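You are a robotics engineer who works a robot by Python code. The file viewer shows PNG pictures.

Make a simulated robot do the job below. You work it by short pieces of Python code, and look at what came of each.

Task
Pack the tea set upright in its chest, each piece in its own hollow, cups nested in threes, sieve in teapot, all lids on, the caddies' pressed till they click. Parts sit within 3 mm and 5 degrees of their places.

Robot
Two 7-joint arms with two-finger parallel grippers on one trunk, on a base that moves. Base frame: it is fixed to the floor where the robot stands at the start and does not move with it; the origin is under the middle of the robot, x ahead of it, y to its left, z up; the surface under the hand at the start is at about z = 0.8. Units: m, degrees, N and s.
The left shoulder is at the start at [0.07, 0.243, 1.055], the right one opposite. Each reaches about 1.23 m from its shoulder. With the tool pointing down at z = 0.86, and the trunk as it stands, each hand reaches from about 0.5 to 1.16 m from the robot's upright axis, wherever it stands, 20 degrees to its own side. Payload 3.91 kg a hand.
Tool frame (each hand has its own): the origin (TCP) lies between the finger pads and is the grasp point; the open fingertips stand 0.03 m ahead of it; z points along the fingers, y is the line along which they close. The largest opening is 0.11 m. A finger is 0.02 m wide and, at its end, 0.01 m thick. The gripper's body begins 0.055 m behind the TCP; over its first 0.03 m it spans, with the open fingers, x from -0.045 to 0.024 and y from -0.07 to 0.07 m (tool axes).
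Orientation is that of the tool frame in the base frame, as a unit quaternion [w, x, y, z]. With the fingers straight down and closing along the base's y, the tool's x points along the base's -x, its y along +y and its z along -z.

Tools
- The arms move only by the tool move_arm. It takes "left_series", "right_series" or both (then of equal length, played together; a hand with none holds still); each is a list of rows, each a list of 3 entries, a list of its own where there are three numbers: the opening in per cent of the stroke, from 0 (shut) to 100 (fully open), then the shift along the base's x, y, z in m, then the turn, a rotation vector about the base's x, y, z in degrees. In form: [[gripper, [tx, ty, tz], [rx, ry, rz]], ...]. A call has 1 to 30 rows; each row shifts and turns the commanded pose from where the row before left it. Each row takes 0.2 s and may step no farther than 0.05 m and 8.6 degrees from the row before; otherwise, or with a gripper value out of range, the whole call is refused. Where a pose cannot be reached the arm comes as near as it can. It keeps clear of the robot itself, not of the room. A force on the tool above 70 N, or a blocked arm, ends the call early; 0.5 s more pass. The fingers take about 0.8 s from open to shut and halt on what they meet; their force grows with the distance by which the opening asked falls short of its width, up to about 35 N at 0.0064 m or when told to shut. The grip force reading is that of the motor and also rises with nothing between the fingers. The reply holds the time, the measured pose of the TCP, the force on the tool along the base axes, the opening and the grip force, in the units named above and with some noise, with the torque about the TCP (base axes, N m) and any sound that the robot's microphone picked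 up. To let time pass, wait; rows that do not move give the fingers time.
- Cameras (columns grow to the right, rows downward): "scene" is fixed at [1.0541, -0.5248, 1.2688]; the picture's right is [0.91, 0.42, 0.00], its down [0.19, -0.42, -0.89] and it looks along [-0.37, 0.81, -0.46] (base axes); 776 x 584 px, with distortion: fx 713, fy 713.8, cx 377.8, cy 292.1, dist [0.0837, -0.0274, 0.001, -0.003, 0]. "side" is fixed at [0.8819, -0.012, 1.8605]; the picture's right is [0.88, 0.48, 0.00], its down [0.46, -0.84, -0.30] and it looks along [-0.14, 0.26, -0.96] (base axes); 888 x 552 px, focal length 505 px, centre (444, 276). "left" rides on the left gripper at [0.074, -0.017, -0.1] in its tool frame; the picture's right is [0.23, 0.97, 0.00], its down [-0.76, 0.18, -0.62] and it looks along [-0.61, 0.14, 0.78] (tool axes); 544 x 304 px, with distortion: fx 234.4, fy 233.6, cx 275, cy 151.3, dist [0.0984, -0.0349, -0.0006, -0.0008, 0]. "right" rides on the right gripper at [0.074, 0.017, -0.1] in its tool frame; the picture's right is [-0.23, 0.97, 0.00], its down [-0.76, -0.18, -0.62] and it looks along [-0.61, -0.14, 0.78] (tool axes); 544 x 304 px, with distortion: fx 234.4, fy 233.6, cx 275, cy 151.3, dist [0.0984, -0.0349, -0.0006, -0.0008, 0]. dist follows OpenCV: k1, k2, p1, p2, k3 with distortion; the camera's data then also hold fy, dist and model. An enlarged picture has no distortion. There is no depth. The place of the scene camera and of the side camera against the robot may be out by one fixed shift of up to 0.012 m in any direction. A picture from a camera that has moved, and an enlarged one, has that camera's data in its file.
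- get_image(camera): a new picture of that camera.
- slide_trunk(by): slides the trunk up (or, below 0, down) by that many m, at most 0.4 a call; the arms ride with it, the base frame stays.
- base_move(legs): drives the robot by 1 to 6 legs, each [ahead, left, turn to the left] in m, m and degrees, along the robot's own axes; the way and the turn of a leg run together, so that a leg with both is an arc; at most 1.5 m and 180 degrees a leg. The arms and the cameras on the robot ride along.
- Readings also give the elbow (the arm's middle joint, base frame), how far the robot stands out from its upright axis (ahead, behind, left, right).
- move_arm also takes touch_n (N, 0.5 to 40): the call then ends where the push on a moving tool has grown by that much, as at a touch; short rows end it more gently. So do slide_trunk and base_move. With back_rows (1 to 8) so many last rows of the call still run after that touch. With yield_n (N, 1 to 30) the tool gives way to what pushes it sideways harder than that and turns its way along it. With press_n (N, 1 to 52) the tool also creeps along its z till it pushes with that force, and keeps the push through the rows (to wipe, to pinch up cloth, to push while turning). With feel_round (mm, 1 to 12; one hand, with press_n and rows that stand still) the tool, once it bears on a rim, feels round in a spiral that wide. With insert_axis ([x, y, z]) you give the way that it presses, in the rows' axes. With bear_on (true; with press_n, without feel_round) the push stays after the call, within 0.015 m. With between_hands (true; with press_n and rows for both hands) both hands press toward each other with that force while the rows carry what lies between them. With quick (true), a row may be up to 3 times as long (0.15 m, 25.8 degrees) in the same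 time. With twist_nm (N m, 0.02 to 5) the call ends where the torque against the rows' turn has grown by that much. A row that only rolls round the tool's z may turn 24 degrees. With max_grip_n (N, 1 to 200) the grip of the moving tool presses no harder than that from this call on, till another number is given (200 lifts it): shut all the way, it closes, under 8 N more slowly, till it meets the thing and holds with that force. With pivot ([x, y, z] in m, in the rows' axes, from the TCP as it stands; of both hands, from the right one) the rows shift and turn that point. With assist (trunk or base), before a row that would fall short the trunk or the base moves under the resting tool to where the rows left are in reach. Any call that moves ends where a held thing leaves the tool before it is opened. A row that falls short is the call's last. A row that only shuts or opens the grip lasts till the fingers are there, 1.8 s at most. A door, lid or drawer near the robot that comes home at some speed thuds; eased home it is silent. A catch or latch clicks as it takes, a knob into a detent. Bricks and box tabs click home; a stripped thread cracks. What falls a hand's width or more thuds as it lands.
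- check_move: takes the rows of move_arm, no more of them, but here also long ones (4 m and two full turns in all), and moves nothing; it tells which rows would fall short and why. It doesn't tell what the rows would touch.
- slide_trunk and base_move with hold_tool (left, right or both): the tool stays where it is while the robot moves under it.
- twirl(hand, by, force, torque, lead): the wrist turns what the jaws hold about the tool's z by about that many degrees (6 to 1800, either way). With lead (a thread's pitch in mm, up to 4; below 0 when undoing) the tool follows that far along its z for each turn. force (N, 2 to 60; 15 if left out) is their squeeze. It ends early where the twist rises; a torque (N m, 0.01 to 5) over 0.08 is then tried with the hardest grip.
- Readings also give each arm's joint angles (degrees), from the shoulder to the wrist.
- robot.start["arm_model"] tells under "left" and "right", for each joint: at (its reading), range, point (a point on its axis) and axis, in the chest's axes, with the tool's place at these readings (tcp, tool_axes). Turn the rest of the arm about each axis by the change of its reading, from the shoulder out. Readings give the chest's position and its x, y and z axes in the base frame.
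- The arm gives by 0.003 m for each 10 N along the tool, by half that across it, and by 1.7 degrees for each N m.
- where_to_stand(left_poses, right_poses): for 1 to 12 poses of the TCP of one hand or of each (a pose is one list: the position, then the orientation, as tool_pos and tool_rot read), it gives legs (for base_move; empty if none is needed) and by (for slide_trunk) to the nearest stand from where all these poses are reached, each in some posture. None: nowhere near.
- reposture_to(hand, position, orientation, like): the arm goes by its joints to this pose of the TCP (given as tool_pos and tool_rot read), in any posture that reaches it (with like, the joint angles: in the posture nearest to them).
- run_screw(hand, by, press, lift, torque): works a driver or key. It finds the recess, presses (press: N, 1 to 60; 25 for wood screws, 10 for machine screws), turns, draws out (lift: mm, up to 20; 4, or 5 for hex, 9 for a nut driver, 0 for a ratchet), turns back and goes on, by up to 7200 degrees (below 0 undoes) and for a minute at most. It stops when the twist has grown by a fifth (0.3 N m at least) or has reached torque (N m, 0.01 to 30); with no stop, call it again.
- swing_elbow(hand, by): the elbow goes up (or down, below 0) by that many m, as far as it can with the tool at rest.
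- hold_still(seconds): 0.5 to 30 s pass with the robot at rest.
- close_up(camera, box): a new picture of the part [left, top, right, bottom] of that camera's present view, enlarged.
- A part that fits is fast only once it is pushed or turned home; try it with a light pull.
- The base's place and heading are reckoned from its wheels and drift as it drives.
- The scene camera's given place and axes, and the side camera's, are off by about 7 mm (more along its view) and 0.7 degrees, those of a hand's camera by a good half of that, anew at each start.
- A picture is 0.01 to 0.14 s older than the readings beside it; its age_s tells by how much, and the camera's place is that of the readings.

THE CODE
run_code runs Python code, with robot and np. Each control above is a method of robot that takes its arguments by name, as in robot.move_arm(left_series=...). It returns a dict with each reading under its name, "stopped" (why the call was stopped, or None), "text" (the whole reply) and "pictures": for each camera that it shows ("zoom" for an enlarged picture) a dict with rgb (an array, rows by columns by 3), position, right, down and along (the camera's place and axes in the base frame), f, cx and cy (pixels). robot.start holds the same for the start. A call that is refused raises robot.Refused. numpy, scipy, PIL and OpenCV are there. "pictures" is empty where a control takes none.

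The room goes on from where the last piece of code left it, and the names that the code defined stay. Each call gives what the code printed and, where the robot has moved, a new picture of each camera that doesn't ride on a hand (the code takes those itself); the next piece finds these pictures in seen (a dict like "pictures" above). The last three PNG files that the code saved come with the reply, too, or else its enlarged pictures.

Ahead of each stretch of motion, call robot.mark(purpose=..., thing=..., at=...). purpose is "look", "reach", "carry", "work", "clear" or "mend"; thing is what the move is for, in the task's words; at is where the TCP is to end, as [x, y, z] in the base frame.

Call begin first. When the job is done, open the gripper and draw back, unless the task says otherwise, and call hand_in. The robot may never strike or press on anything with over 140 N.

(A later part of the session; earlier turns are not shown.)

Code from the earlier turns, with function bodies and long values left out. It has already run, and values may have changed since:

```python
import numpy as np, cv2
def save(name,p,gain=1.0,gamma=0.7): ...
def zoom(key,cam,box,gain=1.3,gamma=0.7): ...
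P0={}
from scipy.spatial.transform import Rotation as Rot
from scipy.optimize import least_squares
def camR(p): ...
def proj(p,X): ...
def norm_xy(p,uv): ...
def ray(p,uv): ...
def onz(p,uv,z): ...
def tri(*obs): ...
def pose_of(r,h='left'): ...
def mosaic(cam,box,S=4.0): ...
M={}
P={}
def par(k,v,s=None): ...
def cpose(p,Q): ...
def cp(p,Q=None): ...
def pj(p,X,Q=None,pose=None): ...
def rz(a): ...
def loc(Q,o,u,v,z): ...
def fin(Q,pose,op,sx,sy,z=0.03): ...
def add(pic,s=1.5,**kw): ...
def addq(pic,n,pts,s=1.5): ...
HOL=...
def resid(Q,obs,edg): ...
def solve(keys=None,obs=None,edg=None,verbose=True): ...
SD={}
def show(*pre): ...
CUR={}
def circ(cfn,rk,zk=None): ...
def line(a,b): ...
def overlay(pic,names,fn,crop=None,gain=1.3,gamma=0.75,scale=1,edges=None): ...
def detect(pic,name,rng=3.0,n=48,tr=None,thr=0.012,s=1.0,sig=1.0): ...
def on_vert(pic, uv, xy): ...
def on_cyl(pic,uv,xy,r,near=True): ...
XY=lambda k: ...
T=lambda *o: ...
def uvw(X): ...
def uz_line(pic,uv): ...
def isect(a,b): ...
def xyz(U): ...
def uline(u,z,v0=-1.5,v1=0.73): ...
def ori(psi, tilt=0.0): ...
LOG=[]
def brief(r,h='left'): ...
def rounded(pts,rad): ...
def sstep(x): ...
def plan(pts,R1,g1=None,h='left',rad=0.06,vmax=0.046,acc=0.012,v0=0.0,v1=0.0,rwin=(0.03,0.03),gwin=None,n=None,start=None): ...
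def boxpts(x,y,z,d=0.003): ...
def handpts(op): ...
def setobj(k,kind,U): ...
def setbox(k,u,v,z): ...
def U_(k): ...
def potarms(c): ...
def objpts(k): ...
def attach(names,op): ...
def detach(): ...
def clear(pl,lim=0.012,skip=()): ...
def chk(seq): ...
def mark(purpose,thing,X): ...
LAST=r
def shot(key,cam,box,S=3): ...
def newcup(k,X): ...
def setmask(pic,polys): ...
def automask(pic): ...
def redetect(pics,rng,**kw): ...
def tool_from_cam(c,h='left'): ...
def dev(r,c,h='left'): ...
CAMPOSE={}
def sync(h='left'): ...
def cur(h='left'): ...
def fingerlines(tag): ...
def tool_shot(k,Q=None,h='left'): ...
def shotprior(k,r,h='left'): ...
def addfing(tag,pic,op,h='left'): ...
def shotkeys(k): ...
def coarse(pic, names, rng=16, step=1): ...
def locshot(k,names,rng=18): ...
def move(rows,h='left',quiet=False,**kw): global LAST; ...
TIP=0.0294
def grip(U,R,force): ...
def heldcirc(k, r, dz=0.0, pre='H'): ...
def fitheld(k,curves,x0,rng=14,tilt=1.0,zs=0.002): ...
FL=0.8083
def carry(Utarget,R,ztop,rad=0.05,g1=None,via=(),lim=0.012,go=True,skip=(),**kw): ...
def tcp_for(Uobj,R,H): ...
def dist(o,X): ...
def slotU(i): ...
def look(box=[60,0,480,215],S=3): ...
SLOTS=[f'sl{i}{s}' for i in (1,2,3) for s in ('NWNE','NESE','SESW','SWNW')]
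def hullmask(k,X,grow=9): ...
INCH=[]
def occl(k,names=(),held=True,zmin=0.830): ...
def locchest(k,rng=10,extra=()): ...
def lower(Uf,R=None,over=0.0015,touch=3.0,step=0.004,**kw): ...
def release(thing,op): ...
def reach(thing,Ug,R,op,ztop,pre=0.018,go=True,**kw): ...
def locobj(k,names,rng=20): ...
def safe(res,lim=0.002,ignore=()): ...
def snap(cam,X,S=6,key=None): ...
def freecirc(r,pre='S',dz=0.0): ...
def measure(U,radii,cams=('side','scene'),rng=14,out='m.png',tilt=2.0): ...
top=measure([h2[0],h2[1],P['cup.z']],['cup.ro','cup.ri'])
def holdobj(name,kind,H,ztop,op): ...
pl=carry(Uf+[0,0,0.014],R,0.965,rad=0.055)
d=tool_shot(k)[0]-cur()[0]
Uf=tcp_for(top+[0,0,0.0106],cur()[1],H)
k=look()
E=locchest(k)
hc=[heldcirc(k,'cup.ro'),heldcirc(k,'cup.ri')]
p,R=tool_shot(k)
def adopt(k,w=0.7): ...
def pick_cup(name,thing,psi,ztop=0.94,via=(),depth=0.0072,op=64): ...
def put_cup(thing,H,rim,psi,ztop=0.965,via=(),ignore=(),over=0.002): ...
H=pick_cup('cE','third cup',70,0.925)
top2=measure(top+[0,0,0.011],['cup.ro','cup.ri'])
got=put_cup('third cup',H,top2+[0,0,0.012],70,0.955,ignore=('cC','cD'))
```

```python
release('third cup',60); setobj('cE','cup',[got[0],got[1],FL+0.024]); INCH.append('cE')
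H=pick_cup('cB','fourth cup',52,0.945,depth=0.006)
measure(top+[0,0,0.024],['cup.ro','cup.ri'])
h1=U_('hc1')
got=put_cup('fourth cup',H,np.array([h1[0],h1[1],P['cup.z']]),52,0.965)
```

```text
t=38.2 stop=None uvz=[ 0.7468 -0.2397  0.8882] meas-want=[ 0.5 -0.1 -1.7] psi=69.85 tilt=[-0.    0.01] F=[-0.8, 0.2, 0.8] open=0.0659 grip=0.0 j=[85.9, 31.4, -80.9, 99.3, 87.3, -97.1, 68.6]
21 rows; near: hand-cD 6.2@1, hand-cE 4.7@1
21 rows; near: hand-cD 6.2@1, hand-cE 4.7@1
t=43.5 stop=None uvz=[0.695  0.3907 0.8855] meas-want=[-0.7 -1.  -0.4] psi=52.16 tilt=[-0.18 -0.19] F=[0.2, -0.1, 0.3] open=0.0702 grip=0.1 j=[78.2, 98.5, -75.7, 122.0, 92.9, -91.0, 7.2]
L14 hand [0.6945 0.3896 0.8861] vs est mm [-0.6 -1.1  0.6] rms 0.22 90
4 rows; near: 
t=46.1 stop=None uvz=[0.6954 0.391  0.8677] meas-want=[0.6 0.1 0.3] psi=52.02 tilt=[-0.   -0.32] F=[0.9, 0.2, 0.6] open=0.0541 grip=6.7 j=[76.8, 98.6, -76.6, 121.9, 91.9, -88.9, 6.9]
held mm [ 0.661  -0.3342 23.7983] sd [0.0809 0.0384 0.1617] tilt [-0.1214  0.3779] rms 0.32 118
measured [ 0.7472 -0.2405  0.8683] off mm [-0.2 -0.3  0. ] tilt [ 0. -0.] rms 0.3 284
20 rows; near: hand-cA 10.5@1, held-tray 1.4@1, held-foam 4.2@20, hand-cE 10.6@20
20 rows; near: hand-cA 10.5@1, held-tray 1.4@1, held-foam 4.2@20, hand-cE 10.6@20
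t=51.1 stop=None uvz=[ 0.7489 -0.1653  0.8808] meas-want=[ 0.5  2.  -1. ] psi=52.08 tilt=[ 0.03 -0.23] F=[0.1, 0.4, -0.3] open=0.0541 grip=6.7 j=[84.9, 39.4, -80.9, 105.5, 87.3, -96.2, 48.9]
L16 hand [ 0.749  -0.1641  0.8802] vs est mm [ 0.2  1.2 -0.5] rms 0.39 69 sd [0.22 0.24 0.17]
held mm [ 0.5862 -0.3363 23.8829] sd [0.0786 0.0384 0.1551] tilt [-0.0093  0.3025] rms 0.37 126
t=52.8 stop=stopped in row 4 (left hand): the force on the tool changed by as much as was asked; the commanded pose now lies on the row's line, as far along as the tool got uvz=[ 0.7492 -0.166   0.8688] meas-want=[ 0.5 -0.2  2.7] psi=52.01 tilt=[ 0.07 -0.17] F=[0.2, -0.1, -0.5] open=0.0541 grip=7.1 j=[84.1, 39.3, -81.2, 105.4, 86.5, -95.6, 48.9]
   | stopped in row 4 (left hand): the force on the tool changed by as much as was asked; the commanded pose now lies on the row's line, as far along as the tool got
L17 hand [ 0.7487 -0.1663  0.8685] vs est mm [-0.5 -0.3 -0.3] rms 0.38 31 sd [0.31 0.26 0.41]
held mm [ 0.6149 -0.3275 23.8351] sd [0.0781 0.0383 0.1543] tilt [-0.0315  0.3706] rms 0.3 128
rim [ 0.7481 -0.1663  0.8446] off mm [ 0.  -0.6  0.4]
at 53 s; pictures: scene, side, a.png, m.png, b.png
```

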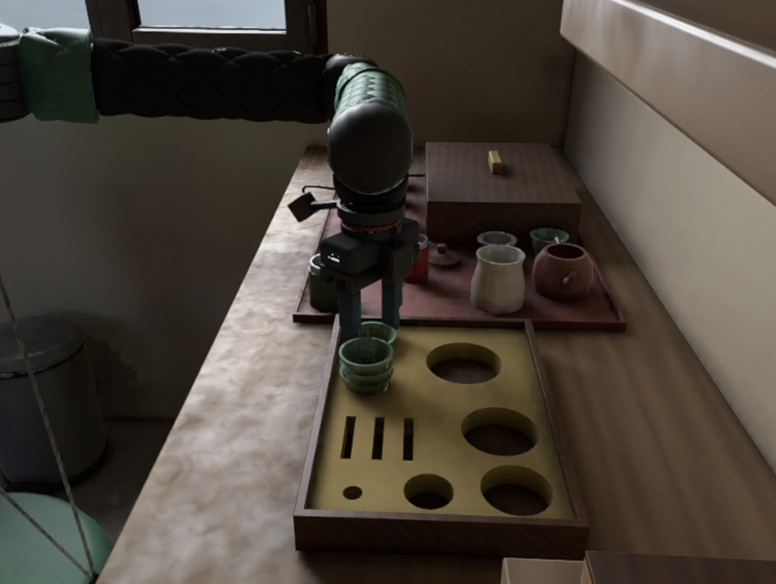

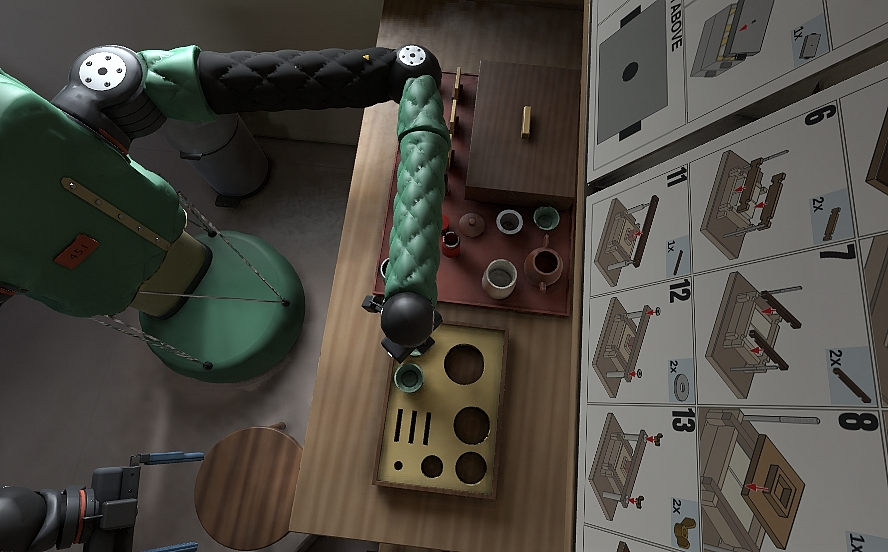

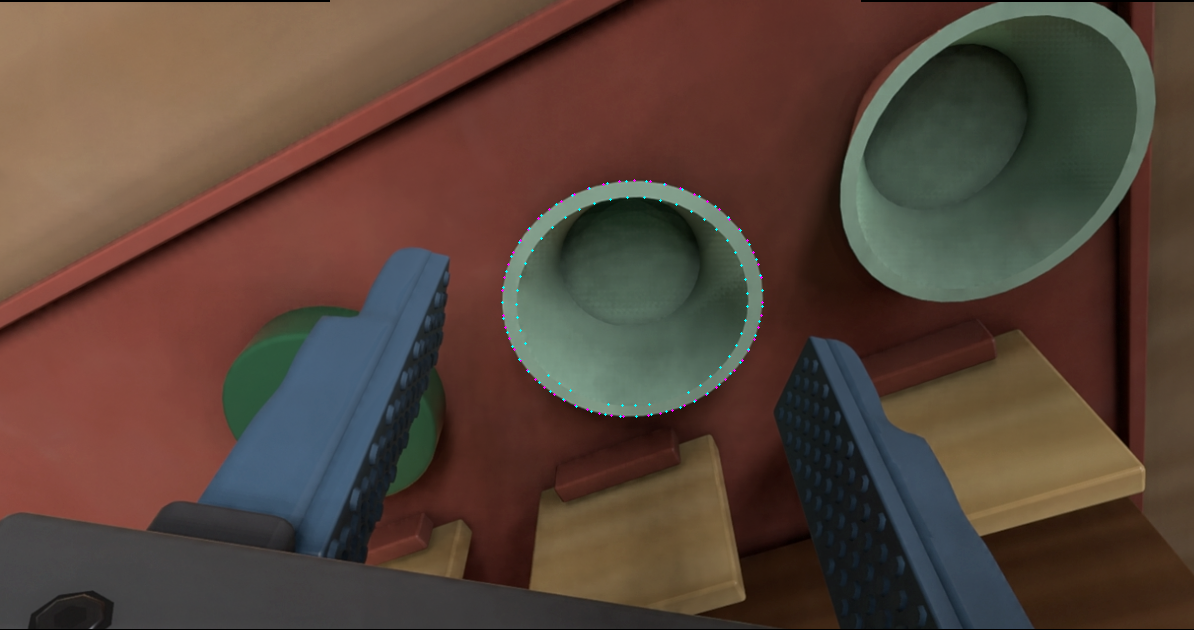

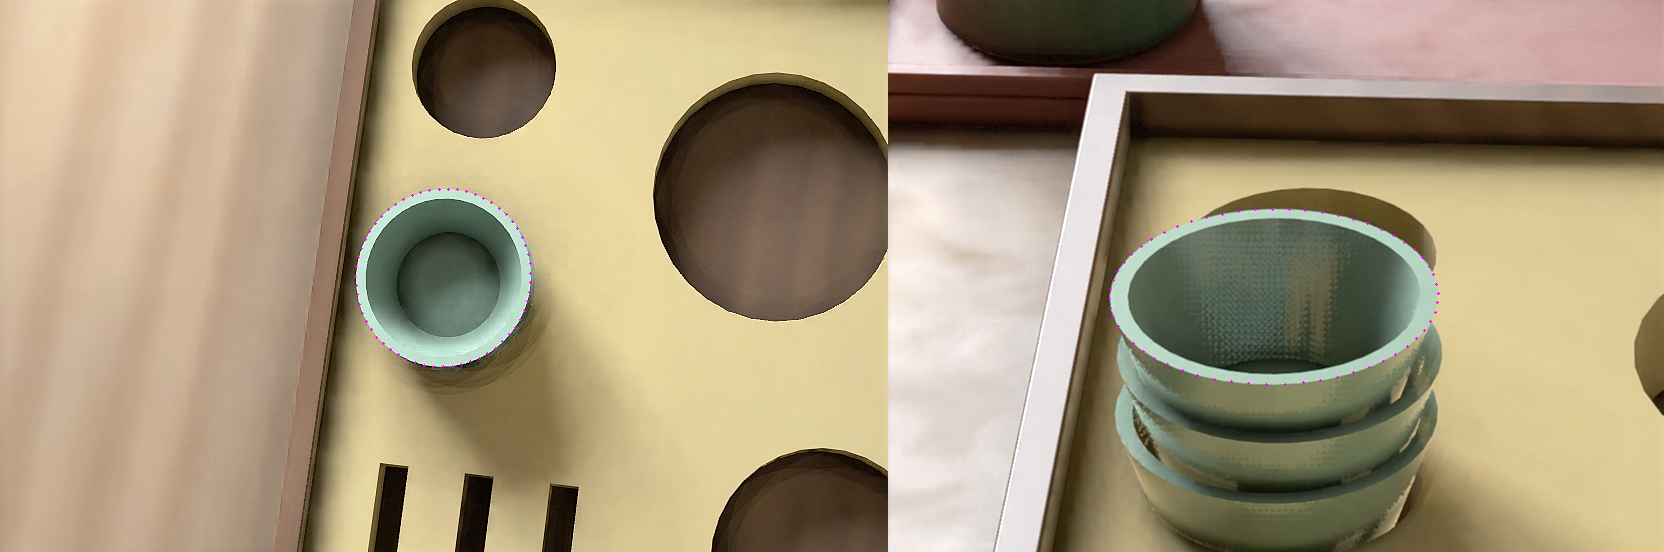

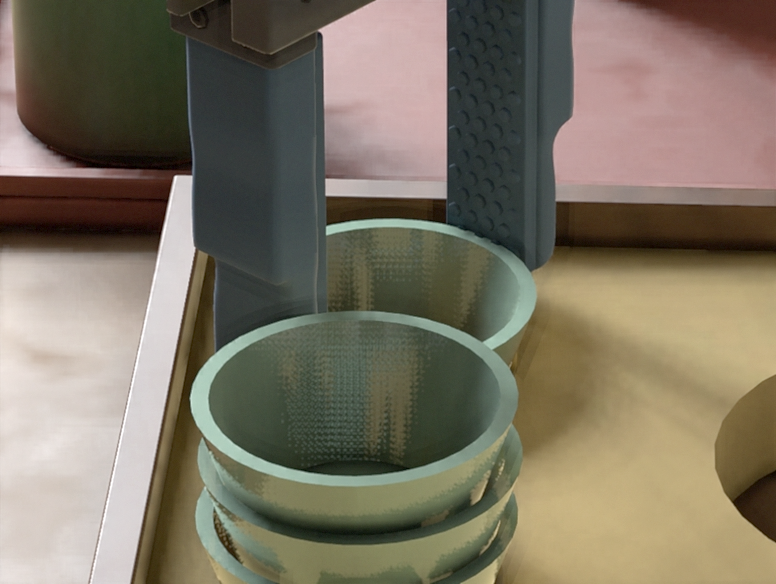

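```python
import re
for t in LOG:
    e=eval(re.search(r'left_elbow: (.*)',t).group(1)); p=eval(re.search(r'left_tool_pos: (.*)',t).group(1)); print(uvw(p).round(3),uvw(e).round(3),re.search(r'stands out: (.*)',t).group(1)) if uvw(p)[1]>0.1 else None
print('floor/wall',uvw(onz(P0['side'],[(255,137),(300,142),(345,147)],0.0)),uvw(onz(P0['scene'],[(110,418),(165,421)],0.0)))
q=P0['scene']; o=uvw(q['position'])
for s in [(110,100),(342,103),(342,87),(565,146)]:
    d=uvw(ray(q,s)[0]); print(s,[ (o+d*(v-o[1])/d[1]).round(3) for v in (0.75,1.0,1.3,1.6)])
shot('x','side',[0,0,444,276],2); save('a.png',M['x'],1.6,0.7)
```

```text
[0.743 0.15  0.885] [0.519 0.594 1.004] [0.698, 0.27, 0.836, 0.846]
[0.742 0.15  0.87 ] [0.515 0.598 0.997] [0.698, 0.27, 0.835, 0.846]
[0.695 0.39  0.886] [0.311 0.72  1.065] [0.658, 0.27, 0.864, 0.845]
[0.696 0.39  0.868] [0.311 0.719 1.068] [0.658, 0.27, 0.864, 0.845]
floor/wall [[-0.1238  0.745  -0.    ]
 [ 0.0692  0.7456  0.    ]
 [ 0.261   0.7463  0.    ]] [[-0.0731  0.7605  0.    ]
 [ 0.0868  0.7534  0.    ]]
(110, 100) [array([0.088, 0.75 , 0.904]), array([-0.02 ,  1.   ,  0.848]), array([-0.15,  1.3 ,  0.78]), array([-0.28 ,  1.6  ,  0.713])]
(342, 103) [array([0.615, 0.75 , 0.909]), array([0.587, 1.   , 0.854]), array([0.555, 1.3  , 0.787]), array([0.522, 1.6  , 0.721])]
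(342, 87) [array([0.616, 0.75 , 0.944]), array([0.589, 1.   , 0.894]), array([0.556, 1.3  , 0.834]), array([0.524, 1.6  , 0.774])]
(565, 146) [array([1.121, 0.75 , 0.819]), array([1.172, 1.   , 0.75 ]), array([1.233, 1.3  , 0.666]), array([1.294, 1.6  , 0.583])]
at 53 s; pictures: a.png
```

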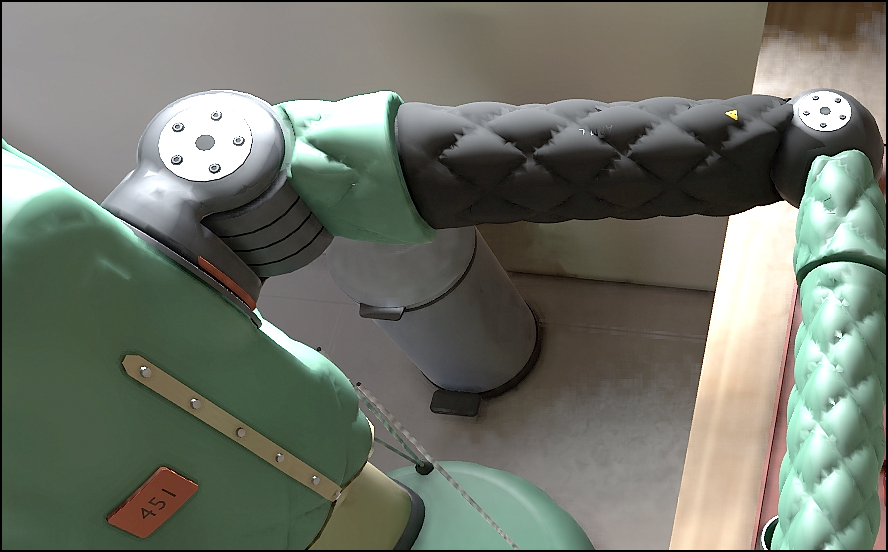

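```python
release('fourth cup',57.5); setobj('cB','cup',[got[0],got[1],FL]); INCH.append('cB')
c=U_('cA'); Ug=[c[0],c[1],c[2]-0.007+TIP]; u0=uvw(cur()[0])
pl=plan([xyz([u0[0],u0[1],0.945]),xyz([0.713,0.25,0.945])],ori(52),64,rad=0.05,gwin=(0.06,0.2)); safe(clear(pl),0.001)
mark('reach','fifth cup',xyz(Ug)); move(pl['rows']); print(uvw(LAST['left_elbow']))
r=robot.swing_elbow(hand='left',by=0.27); LAST=r; brief(r); pc,Rc=sync(); CAMPOSE['left']=((pc+pose_of(r)[0])/2,Rot.concatenate([Rc,pose_of(r)[1]]).mean())
top=measure([got[0],got[1],P['cup.z']],['cup.ro','cup.ri'])
```

```text
t=53.4 stop=None uvz=[ 0.7488 -0.1663  0.8686] meas-want=[-0.4 -0.6  0.3] psi=52.09 tilt=[ 0.01 -0.17] F=[-0.4, 0.4, 0.2] open=0.0633 grip=0.0 j=[84.1, 39.2, -81.2, 105.3, 86.5, -95.7, 48.9]
15 rows; near: hand-cB 3.4@1, hand-cC 10.2@1, hand-cD 10.4@2, hand-cE 7.2@1, hand-wW 5.4@1, hand-wN 4.1@1, hand-foam 9.9@1
t=57.2 stop=None uvz=[0.713  0.2497 0.945 ] meas-want=[ 0.1 -1.2  0.1] psi=51.98 tilt=[-0.1  -0.07] F=[0.2, 0.5, 0.4] open=0.0702 grip=0.2 j=[82.9, 83.7, -72.4, 123.0, 95.0, -98.9, 23.0]
[0.4357 0.6637 1.0558]
t=61.0 stop=None pos=[0.5738 0.4902 0.9452] uvz=[0.7127 0.2483 0.9452] psi=51.90 zax=[-0.0027 -0.0007 -1.    ] F=[0.1, -0.8, -1.0] T=[0.02, 0.01, -0.02] open=0.0702 grip=0.0 j=[150.3, 79.9, -145.3, 123.0, 99.8, -88.7, 21.7] elbow=[0.4235 0.6614 1.1418]
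   | left hand out of reach, approached as far as the arm can: row 1
measured [ 0.7485 -0.1662  0.8444] off mm [0.5 0.1 0.1] tilt [-0.1 -0. ] rms 0.48 251
at 61 s; pictures: scene, side, m.png
```

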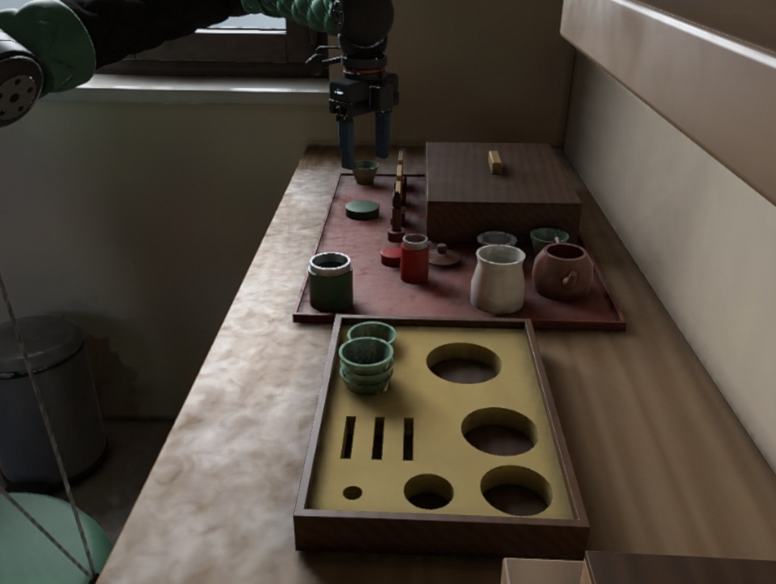

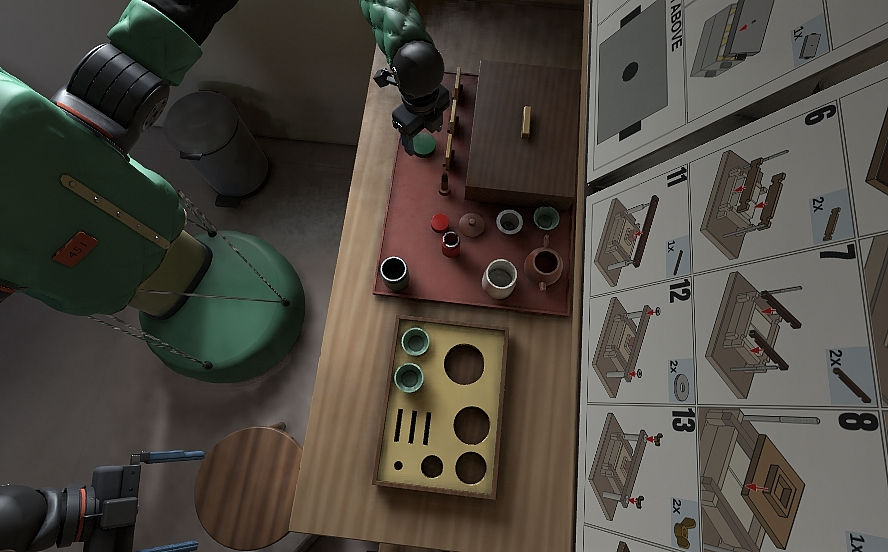

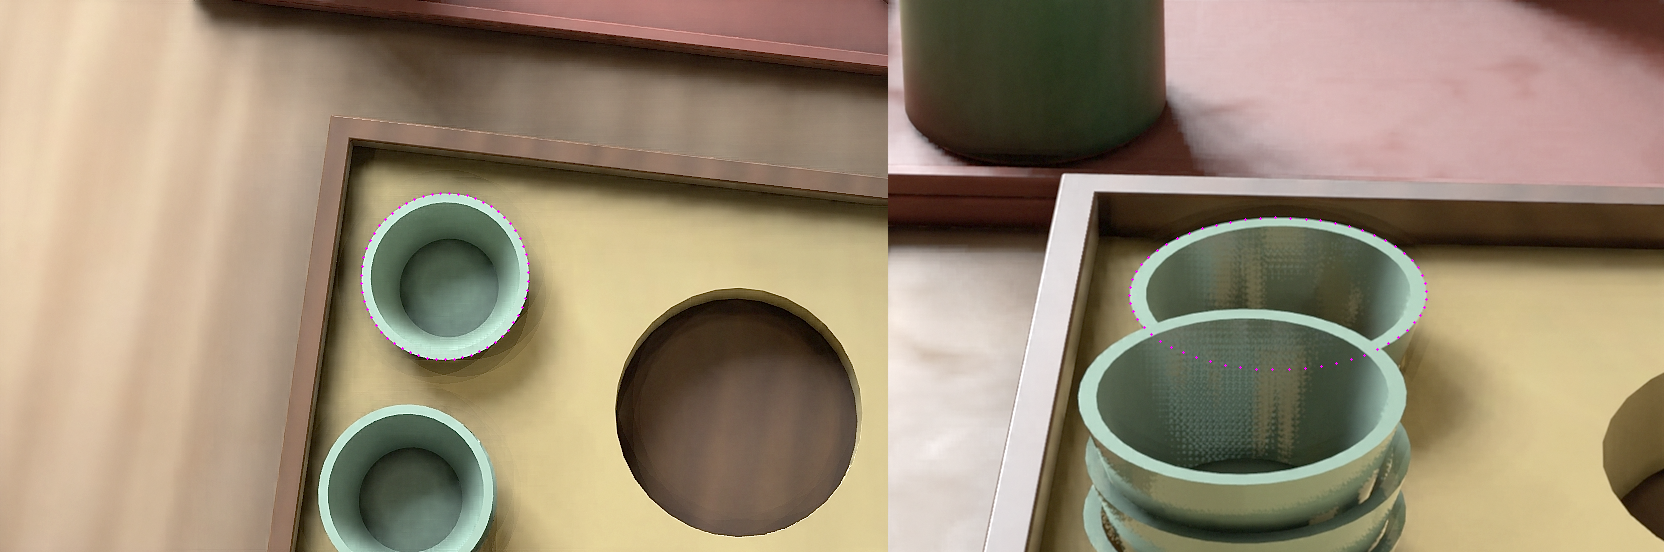

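```python
AM=robot.start['arm_model']['left']
def fk(q,chest=None):
    Rm=np.eye(3); t=np.zeros(3); pts=[]
    for i in range(7):
        a=np.array(AM['axis'][i]);a/=np.linalg.norm(a); p=np.array(AM['point'][i]); pts.append(Rm@p+t)
        Ri=Rot.from_rotvec(a*np.radians(q[i]-AM['at'][i])).as_matrix(); t=Rm@(p-Ri@p)+t; Rm=Rm@Ri
    cp_,ca=chest or (np.array(LAST['chest position']),np.array(LAST['chest axes']))
    T=np.array(AM['tool_axes']).T
    return cp_+ca.T@(Rm@np.array(AM['tcp'])+t),ca.T@Rm@T,[cp_+ca.T@p for p in pts]
p,Rm,pts=fk(LAST['left_joint angles']); print(p,LAST['left_tool_pos'],pts[3],LAST['left_elbow'],Rm.round(3),pose_of(LAST)[1].as_matrix().round(3))
lo,hi=np.array(AM['range']).T
def ik(U,R,q0,fix=None,chest=None):
    X=xyz(U); q0=np.clip(np.array(q0,float),lo+1.01,hi-1.01)
    def f(q):
        p,Rm,pts=fk(q,chest); r=np.r_[(p-X)*100,Rot.from_matrix(Rm@R.as_matrix().T).as_rotvec()*30,(q-q0)*1e-4]
        return np.r_[r,(q[fix[0]]-fix[1])*0.1] if fix else r
    s=least_squares(f,q0,bounds=(lo+1,hi-1)); return s.x,np.abs(s.fun[:6]).max(),uvw(fk(s.x,chest)[2][3])
for nm,U,R in [('cA',[0.6955,0.464,0.867],ori(52)),('co3',[0.766,0.448,0.88],ori(0)),('co2',[0.766,0.358,0.88],ori(0))]:
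    for j1 in (-40,0,30,60,90,120,150):
        q,e,el=ik(U,R,[j1,100,-j1,122,92,-90,0],(0,j1)); print(nm,j1,q.round(0),round(e,3),el.round(3))
shot('x','scene',[40,0,400,140],3); save('a.png',M['x'],1.6,0.7)
```

```text
[0.5653 0.4867 0.9516] [0.5738, 0.4902, 0.9452] [0.1493 0.7678 1.1428] [0.1543, 0.7701, 1.1418] [[-0.958  0.286  0.009]
 [ 0.286  0.958 -0.001]
 [-0.008  0.001 -1.   ]] [[-0.957  0.289 -0.002]
 [ 0.289  0.957 -0.002]
 [ 0.002 -0.002 -1.   ]]
cA -40 [ -40.   73.   50.  117.   82. -104.   -3.] 0.0 [0.277 0.713 0.94 ]
cA 0 [  0. 129. -34. 117. 119. -48. -13.] 0.0 [0.334 0.593 1.378]
cA 30 [ 30. 110. -44. 117. 100. -71.  -4.] 0.0 [0.282 0.701 1.21 ]
cA 60 [ 60. 104. -66. 117.  94. -83.  -2.] 0.0 [0.272 0.723 1.118]
cA 90 [ 90. 102. -90. 117.  90. -90.  -2.] 0.0 [0.27  0.727 1.057]
cA 120 [ 120.  104. -115.  117.   86.  -97.   -2.] 0.0 [0.272 0.723 0.996]
cA 150 [ 150.  110. -136.  117.   80. -109.   -4.] 0.0 [0.282 0.701 0.903]
co3 -40 [-40.  83.  46. 109.  87. -97. -55.] 0.0 [0.34  0.704 1.011]
co3 0 [  0. 116. -22. 109. 111. -63. -60.] 0.0 [0.358 0.644 1.284]
co3 30 [ 30.  99. -35. 109.  96. -83. -55.] 0.0 [0.338 0.702 1.127]
co3 60 [ 60.  95. -61. 109.  92. -88. -55.] 0.0 [0.337 0.706 1.083]
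co3 90 [ 90.  95. -89. 109.  91. -91. -55.] 0.0 [0.338 0.707 1.058]
co3 120 [ 120.   95. -117.  109.   89.  -94.  -55.] 0.0 [0.339 0.706 1.034]
co3 150 [ 150.   98. -143.  109.   86.  -99.  -55.] 0.0 [0.341 0.702 0.993]
co2 -40 [-40.  91.  40. 113.  91. -90. -45.] 0.0 [0.387 0.685 1.068]
co2 0 [ -5.  98.  -0. 113.  96. -82. -46.] 0.337 [0.383 0.682 1.131]
co2 30 [ 30.  88. -27. 113.  90. -93. -45.] 0.0 [0.388 0.685 1.042]
co2 60 [ 60.  89. -58. 113.  90. -92. -45.] 0.0 [0.388 0.685 1.053]
co2 90 [ 90.  89. -89. 113.  91. -91. -45.] 0.0 [0.387 0.685 1.058]
co2 120 [ 120.   89. -119.  113.   91.  -91.  -45.] 0.0 [0.387 0.685 1.063]
co2 150 [ 146.   88. -146.  113.   92.  -90.  -45.] 0.04 [0.387 0.686 1.07 ]
at 61 s; pictures: a.png
```

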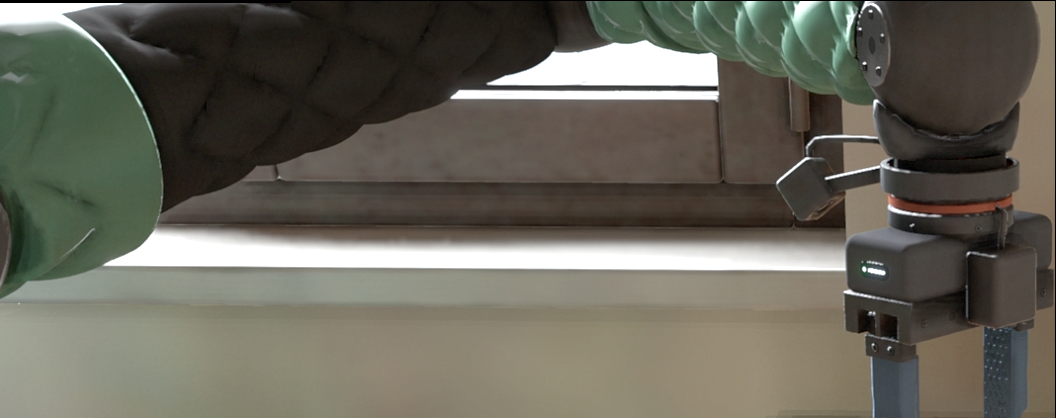

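```python
mark('mend','elbow posture for the fifth cup',cur()[0])
r=robot.swing_elbow(hand='left',by=-0.092); LAST=r; brief(r); pc,Rc=sync(); CAMPOSE['left']=((pc+pose_of(r)[0])/2,Rot.concatenate([Rc,pose_of(r)[1]]).mean())
```

```text
t=64.5 stop=None pos=[0.5739 0.4902 0.9455] uvz=[0.7128 0.2482 0.9455] psi=51.90 zax=[-0.001  -0.0017 -1.    ] F=[0.0, -0.5, 0.7] T=[0.0, 0.0, 0.03] open=0.0702 grip=0.0 j=[92.1, 83.8, -81.7, 122.9, 95.8, -98.3, 22.9] elbow=[0.4339 0.6621 1.0596]
at 64 s; pictures: scene, side
```

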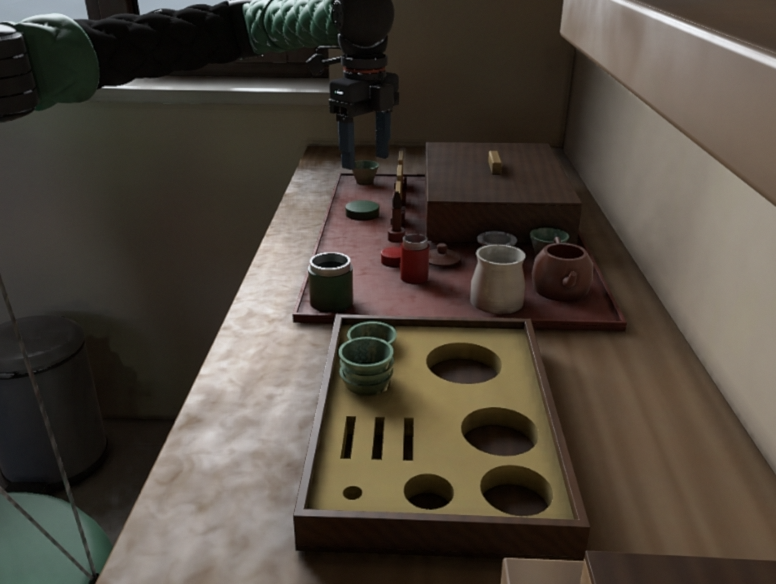

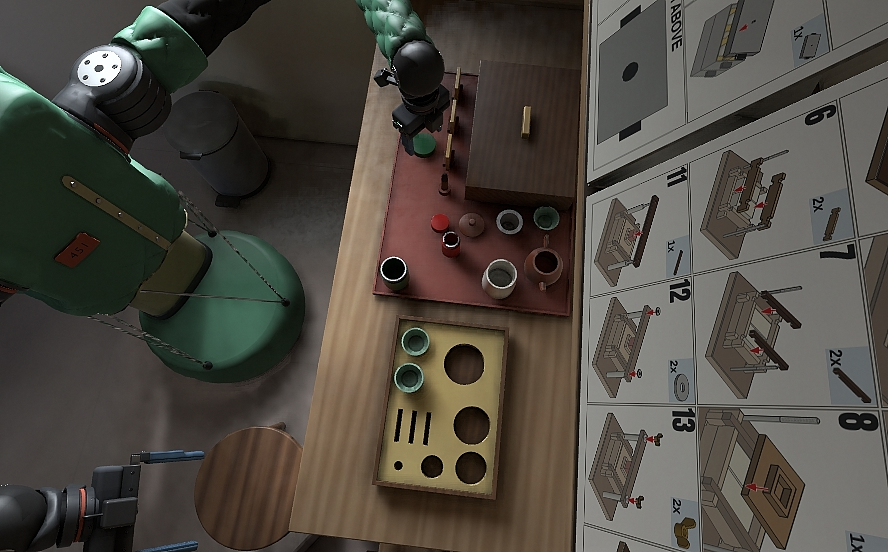

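```python
def carry(Utarget,R,ztop,rad=0.05,g1=None,via=(),lim=0.012,skip=(),**kw):
    u0=uvw(cur()[0]); pts=([xyz([u0[0],u0[1],ztop])] if ztop-u0[2]>0.004 else [])+[xyz(v) for v in via]+[xyz([Utarget[0],Utarget[1],ztop]),xyz(Utarget)]
    return plan(pts,R,g1,rad=rad,**kw)
def locchest(k,rng=10,extra=()):
    automask(k); occl(k,INCH); names=list(HOL)+SLOTS+['chiNWNE','chiNESE','chiSESW','chiSWNW']+list(extra)
    sh=coarse(k,names,rng); pos,R=cpose(M[k],P); z=0.19
    P[k+'.t0']-=sh[0]*z/M[k]['f']; P[k+'.t1']-=sh[1]*z/M[k]['f']
    for r_ in (5,3,2):
        E=[e for n in names for e in [detect(k,n,r_,n=(60 if CUR[n].closed else 50 if n[:3]=='chi' else (6 if n[-4:] in('NWNE','SESW') and n[:2]=='sl' else 20)),thr=0.015,s=(3.0 if n[:3]=='chi' else 1.0))] if e]; solve(shotkeys(k),[],E,False)
    rr=resid(P,[],E); p,R=tool_shot(k)
    print(k,'hand',uvw(p),'vs est mm',(uvw(p-cur()[0])*1000).round(1),'rms',rr.std().round(2),len(rr),'sd',(np.array([SD[f'{k}.t{i}'] for i in range(3)])*1000).round(2))
    automask(k); return E
setobj('cB','cup',[top[0],top[1],FL])
H=pick_cup('cA','fifth cup',52,0.945); print('elbow',uvw(LAST['left_elbow']))
got=put_cup('fifth cup',H,top+[0,0,0.012],52,0.965,ignore=('cB',))
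```

```text
11 rows; near: hand-cA 11.5@11
t=66.9 stop=None uvz=[0.6951 0.4654 0.8841] meas-want=[-0.5  2.1 -1.3] psi=51.99 tilt=[0.2  0.12] F=[0.0, -0.6, -0.2] open=0.0702 grip=0.0 j=[84.5, 103.5, -82.6, 118.2, 91.7, -90.8, -1.9]
L18 hand [0.6947 0.467  0.8836] vs est mm [-0.4  1.5 -0.5] rms 0.23 88
4 rows; near: 
t=69.5 stop=None uvz=[0.695  0.4648 0.8665] meas-want=[-0.8 -0.7  0.3] psi=51.98 tilt=[-0.02 -0.03] F=[-0.2, 0.4, 2.8] open=0.054 grip=7.0 j=[83.3, 103.3, -83.6, 118.2, 91.2, -89.0, -1.7]
held mm [ 0.0835 -0.3175 21.8341] sd [0.0859 0.0402 0.1679] tilt [0.1223 0.1099] rms 0.29 111
elbow [0.2656 0.7306 1.0664]
22 rows; near: held-tray 2.0@1, held-cB -8.1@22, held-foam 7.1@22
t=75.0 stop=None uvz=[ 0.7494 -0.1658  0.8913] meas-want=[2.3 0.8 0.3] psi=51.99 tilt=[-0.    0.11] F=[0.0, -0.5, -0.4] open=0.054 grip=7.6 j=[87.3, 39.3, -82.8, 105.0, 89.0, -95.7, 48.8]
L20 hand [ 0.7504 -0.1653  0.892 ] vs est mm [1.  0.5 0.7] rms 0.66 127 sd [0.24 0.26 0.16]
held mm [ 0.0224 -0.3312 21.8912] sd [0.0811 0.0381 0.1568] tilt [0.2159 0.0393] rms 0.35 124
t=76.6 stop=stopped in row 4 (left hand): the force on the tool changed by as much as was asked; the commanded pose now lies on the row's line, as far along as the tool got uvz=[ 0.7473 -0.1667  0.8782] meas-want=[-1.5 -0.8  1.9] psi=51.96 tilt=[0.02 0.15] F=[0.7, 1.1, 1.3] open=0.054 grip=7.7 j=[86.4, 39.2, -83.1, 105.3, 88.1, -95.0, 49.0]
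   | stopped in row 4 (left hand): the force on the tool changed by as much as was asked; the commanded pose now lies on the row's line, as far along as the tool got
L21 hand [ 0.7484 -0.1659  0.8787] vs est mm [1.1 0.8 0.5] rms 0.62 104 sd [0.24 0.24 0.17]
held mm [-0.0169 -0.305  21.904 ] sd [0.0805 0.0382 0.1552] tilt [ 0.1735 -0.0603] rms 0.41 126
rim [ 0.7482 -0.1661  0.8568] off mm [-0.3  0.1  0.4]
at 77 s; pictures: scene, side, a.png, b.png
```

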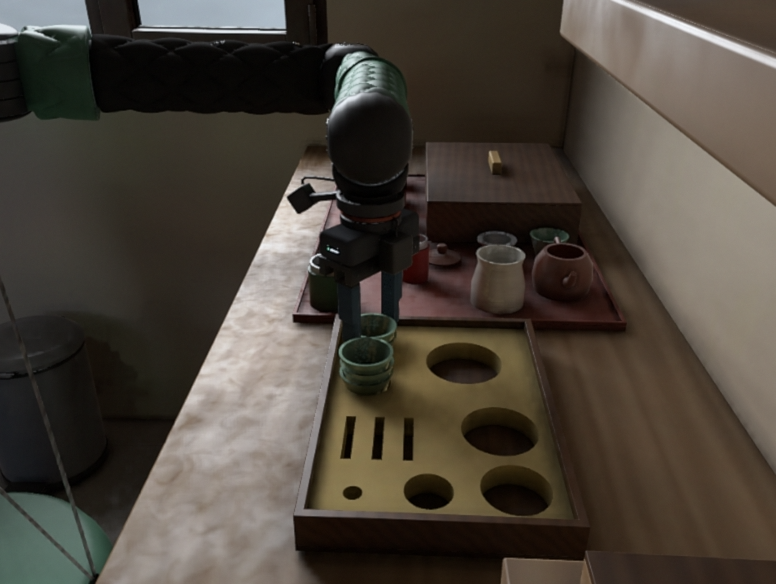

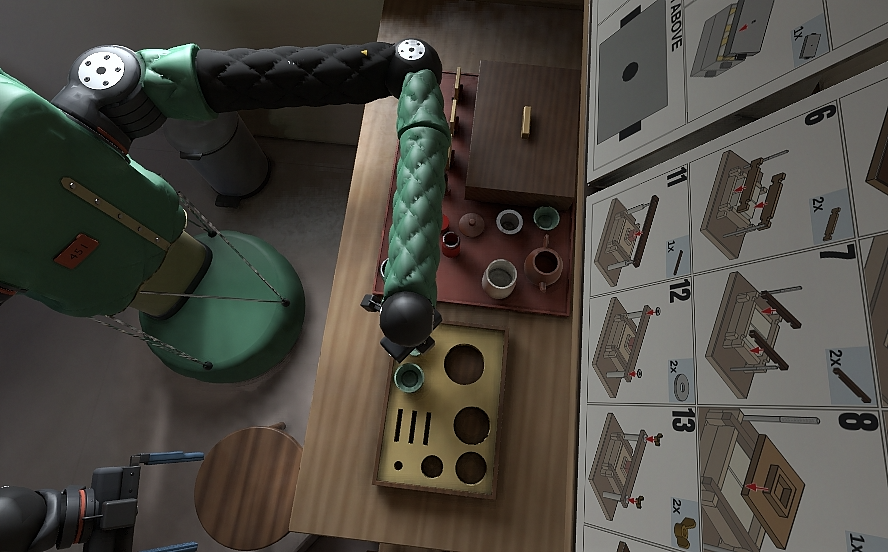

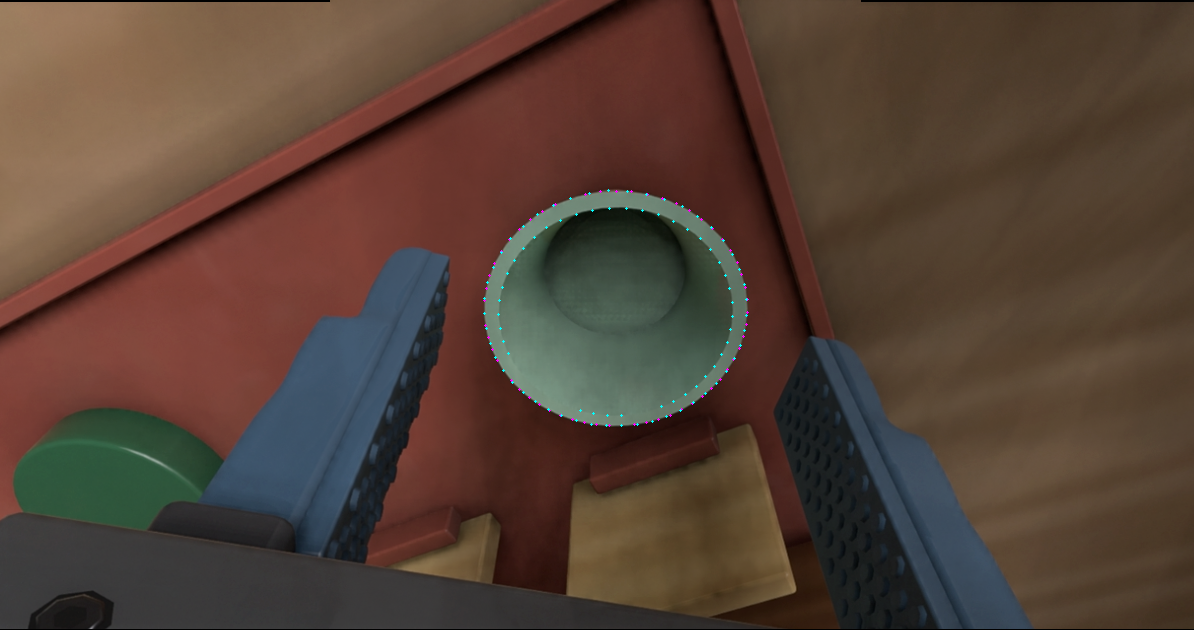

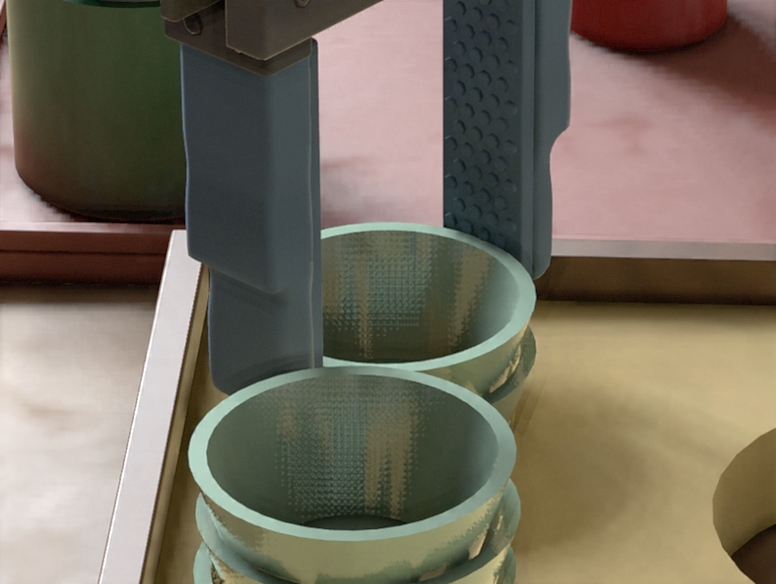

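```python
release('fifth cup',59); setobj('cA','cup',[got[0],got[1],FL+0.012]); INCH.append('cA')
H=pick_cup('cF','sixth cup',-3,0.945,op=59)
top2=measure([got[0],got[1],top[2]+0.012],['cup.ro','cup.ri'])
got=put_cup('sixth cup',H,np.array([(top2[0]+top[0])/2,(top2[1]+top[1])/2,top2[2]+0.012]),10,0.965,ignore=('cB','cA'))
```

```text
t=77.2 stop=None uvz=[ 0.7483 -0.1661  0.8782] meas-want=[ 0.9  0.3 -1.4] psi=51.92 tilt=[-0.01  0.13] F=[-0.4, -0.8, -0.4] open=0.0653 grip=0.0 j=[86.4, 39.3, -83.1, 105.3, 88.1, -95.0, 49.0]
16 rows; near: hand-cA 4.4@1, hand-cB 7.3@1, hand-cC 12.0@1, hand-cD 10.7@1, hand-cE 8.9@1, hand-wW 10.3@1, hand-wN 10.0@1, hand-cF 10.5@16
t=81.4 stop=None uvz=[0.9936 0.1343 0.8842] meas-want=[ 0.3  1.8 -0.8] psi=-3.26 tilt=[-0.12 -0.46] F=[-0.4, -0.1, -0.1] open=0.0653 grip=0.1 j=[85.6, 55.8, -80.5, 81.7, 86.9, -94.8, -46.4]
L22 hand [0.9937 0.1344 0.8838] vs est mm [ 0.   0.2 -0.4] rms 0.49 72
4 rows; near: hand-cF 3.9@3
t=83.8 stop=None uvz=[0.9932 0.1337 0.8662] meas-want=[-1.6 -0.3 -1.1] psi=-2.81 tilt=[0.06 0.28] F=[-0.3, -0.5, -0.5] open=0.0546 grip=9.2 j=[84.4, 55.7, -80.7, 82.0, 85.8, -94.0, -45.6]
held mm [ 0.9069 -0.3214 20.9218] sd [0.082  0.0403 0.1623] tilt [0.2835 0.5002] rms 0.65 97
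measured [ 0.7486 -0.1663  0.8563] off mm [ 0.4 -0.2 -0.1] tilt [0. 0.] rms 0.36 280
16 rows; near: held-lid 5.4@1, held-tray 2.6@1, held-cA -8.5@16, held-cB 1.0@16
t=88.0 stop=None uvz=[ 0.7492 -0.1673  0.9023] meas-want=[ 0.7 -0.9  0.6] psi=9.80 tilt=[0.07 0.29] F=[-0.9, 0.8, -2.0] open=0.0543 grip=9.2 j=[87.7, 38.9, -82.0, 104.9, 89.5, -96.8, 6.9]
L24 hand [ 0.7493 -0.1681  0.9031] vs est mm [ 0.1 -0.8  0.8] rms 0.34 91 sd [0.28 0.28 0.26]
held mm [ 0.9019 -0.3068 21.1087] sd [0.0781 0.0384 0.1532] tilt [ 0.2473 -0.1587] rms 0.43 125
t=89.7 stop=stopped in row 4 (left hand): the force on the tool changed by as much as was asked; the commanded pose now lies on the row's line, as far along as the tool got uvz=[ 0.7498 -0.1672  0.8891] meas-want=[ 0.8 -0.1  1.7] psi=9.86 tilt=[0.07 0.34] F=[0.3, -0.3, 1.0] open=0.0543 grip=9.8 j=[86.8, 39.0, -82.3, 105.1, 88.6, -96.1, 6.9]
   | stopped in row 4 (left hand): the force on the tool changed by as much as was asked; the commanded pose now lies on the row's line, as far along as the tool got
L25 hand [ 0.7491 -0.1675  0.8894] vs est mm [-0.7 -0.3  0.3] rms 0.3 85 sd [0.26 0.26 0.24]
held mm [ 0.8945 -0.3079 21.1149] sd [0.0773 0.0379 0.1514] tilt [ 0.2293 -0.1437] rms 0.46 126
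rim [ 0.7487 -0.1665  0.8682] off mm [ 0.1 -0.3 -0. ]
at 90 s; pictures: scene, side, a.png, m.png, b.png
```

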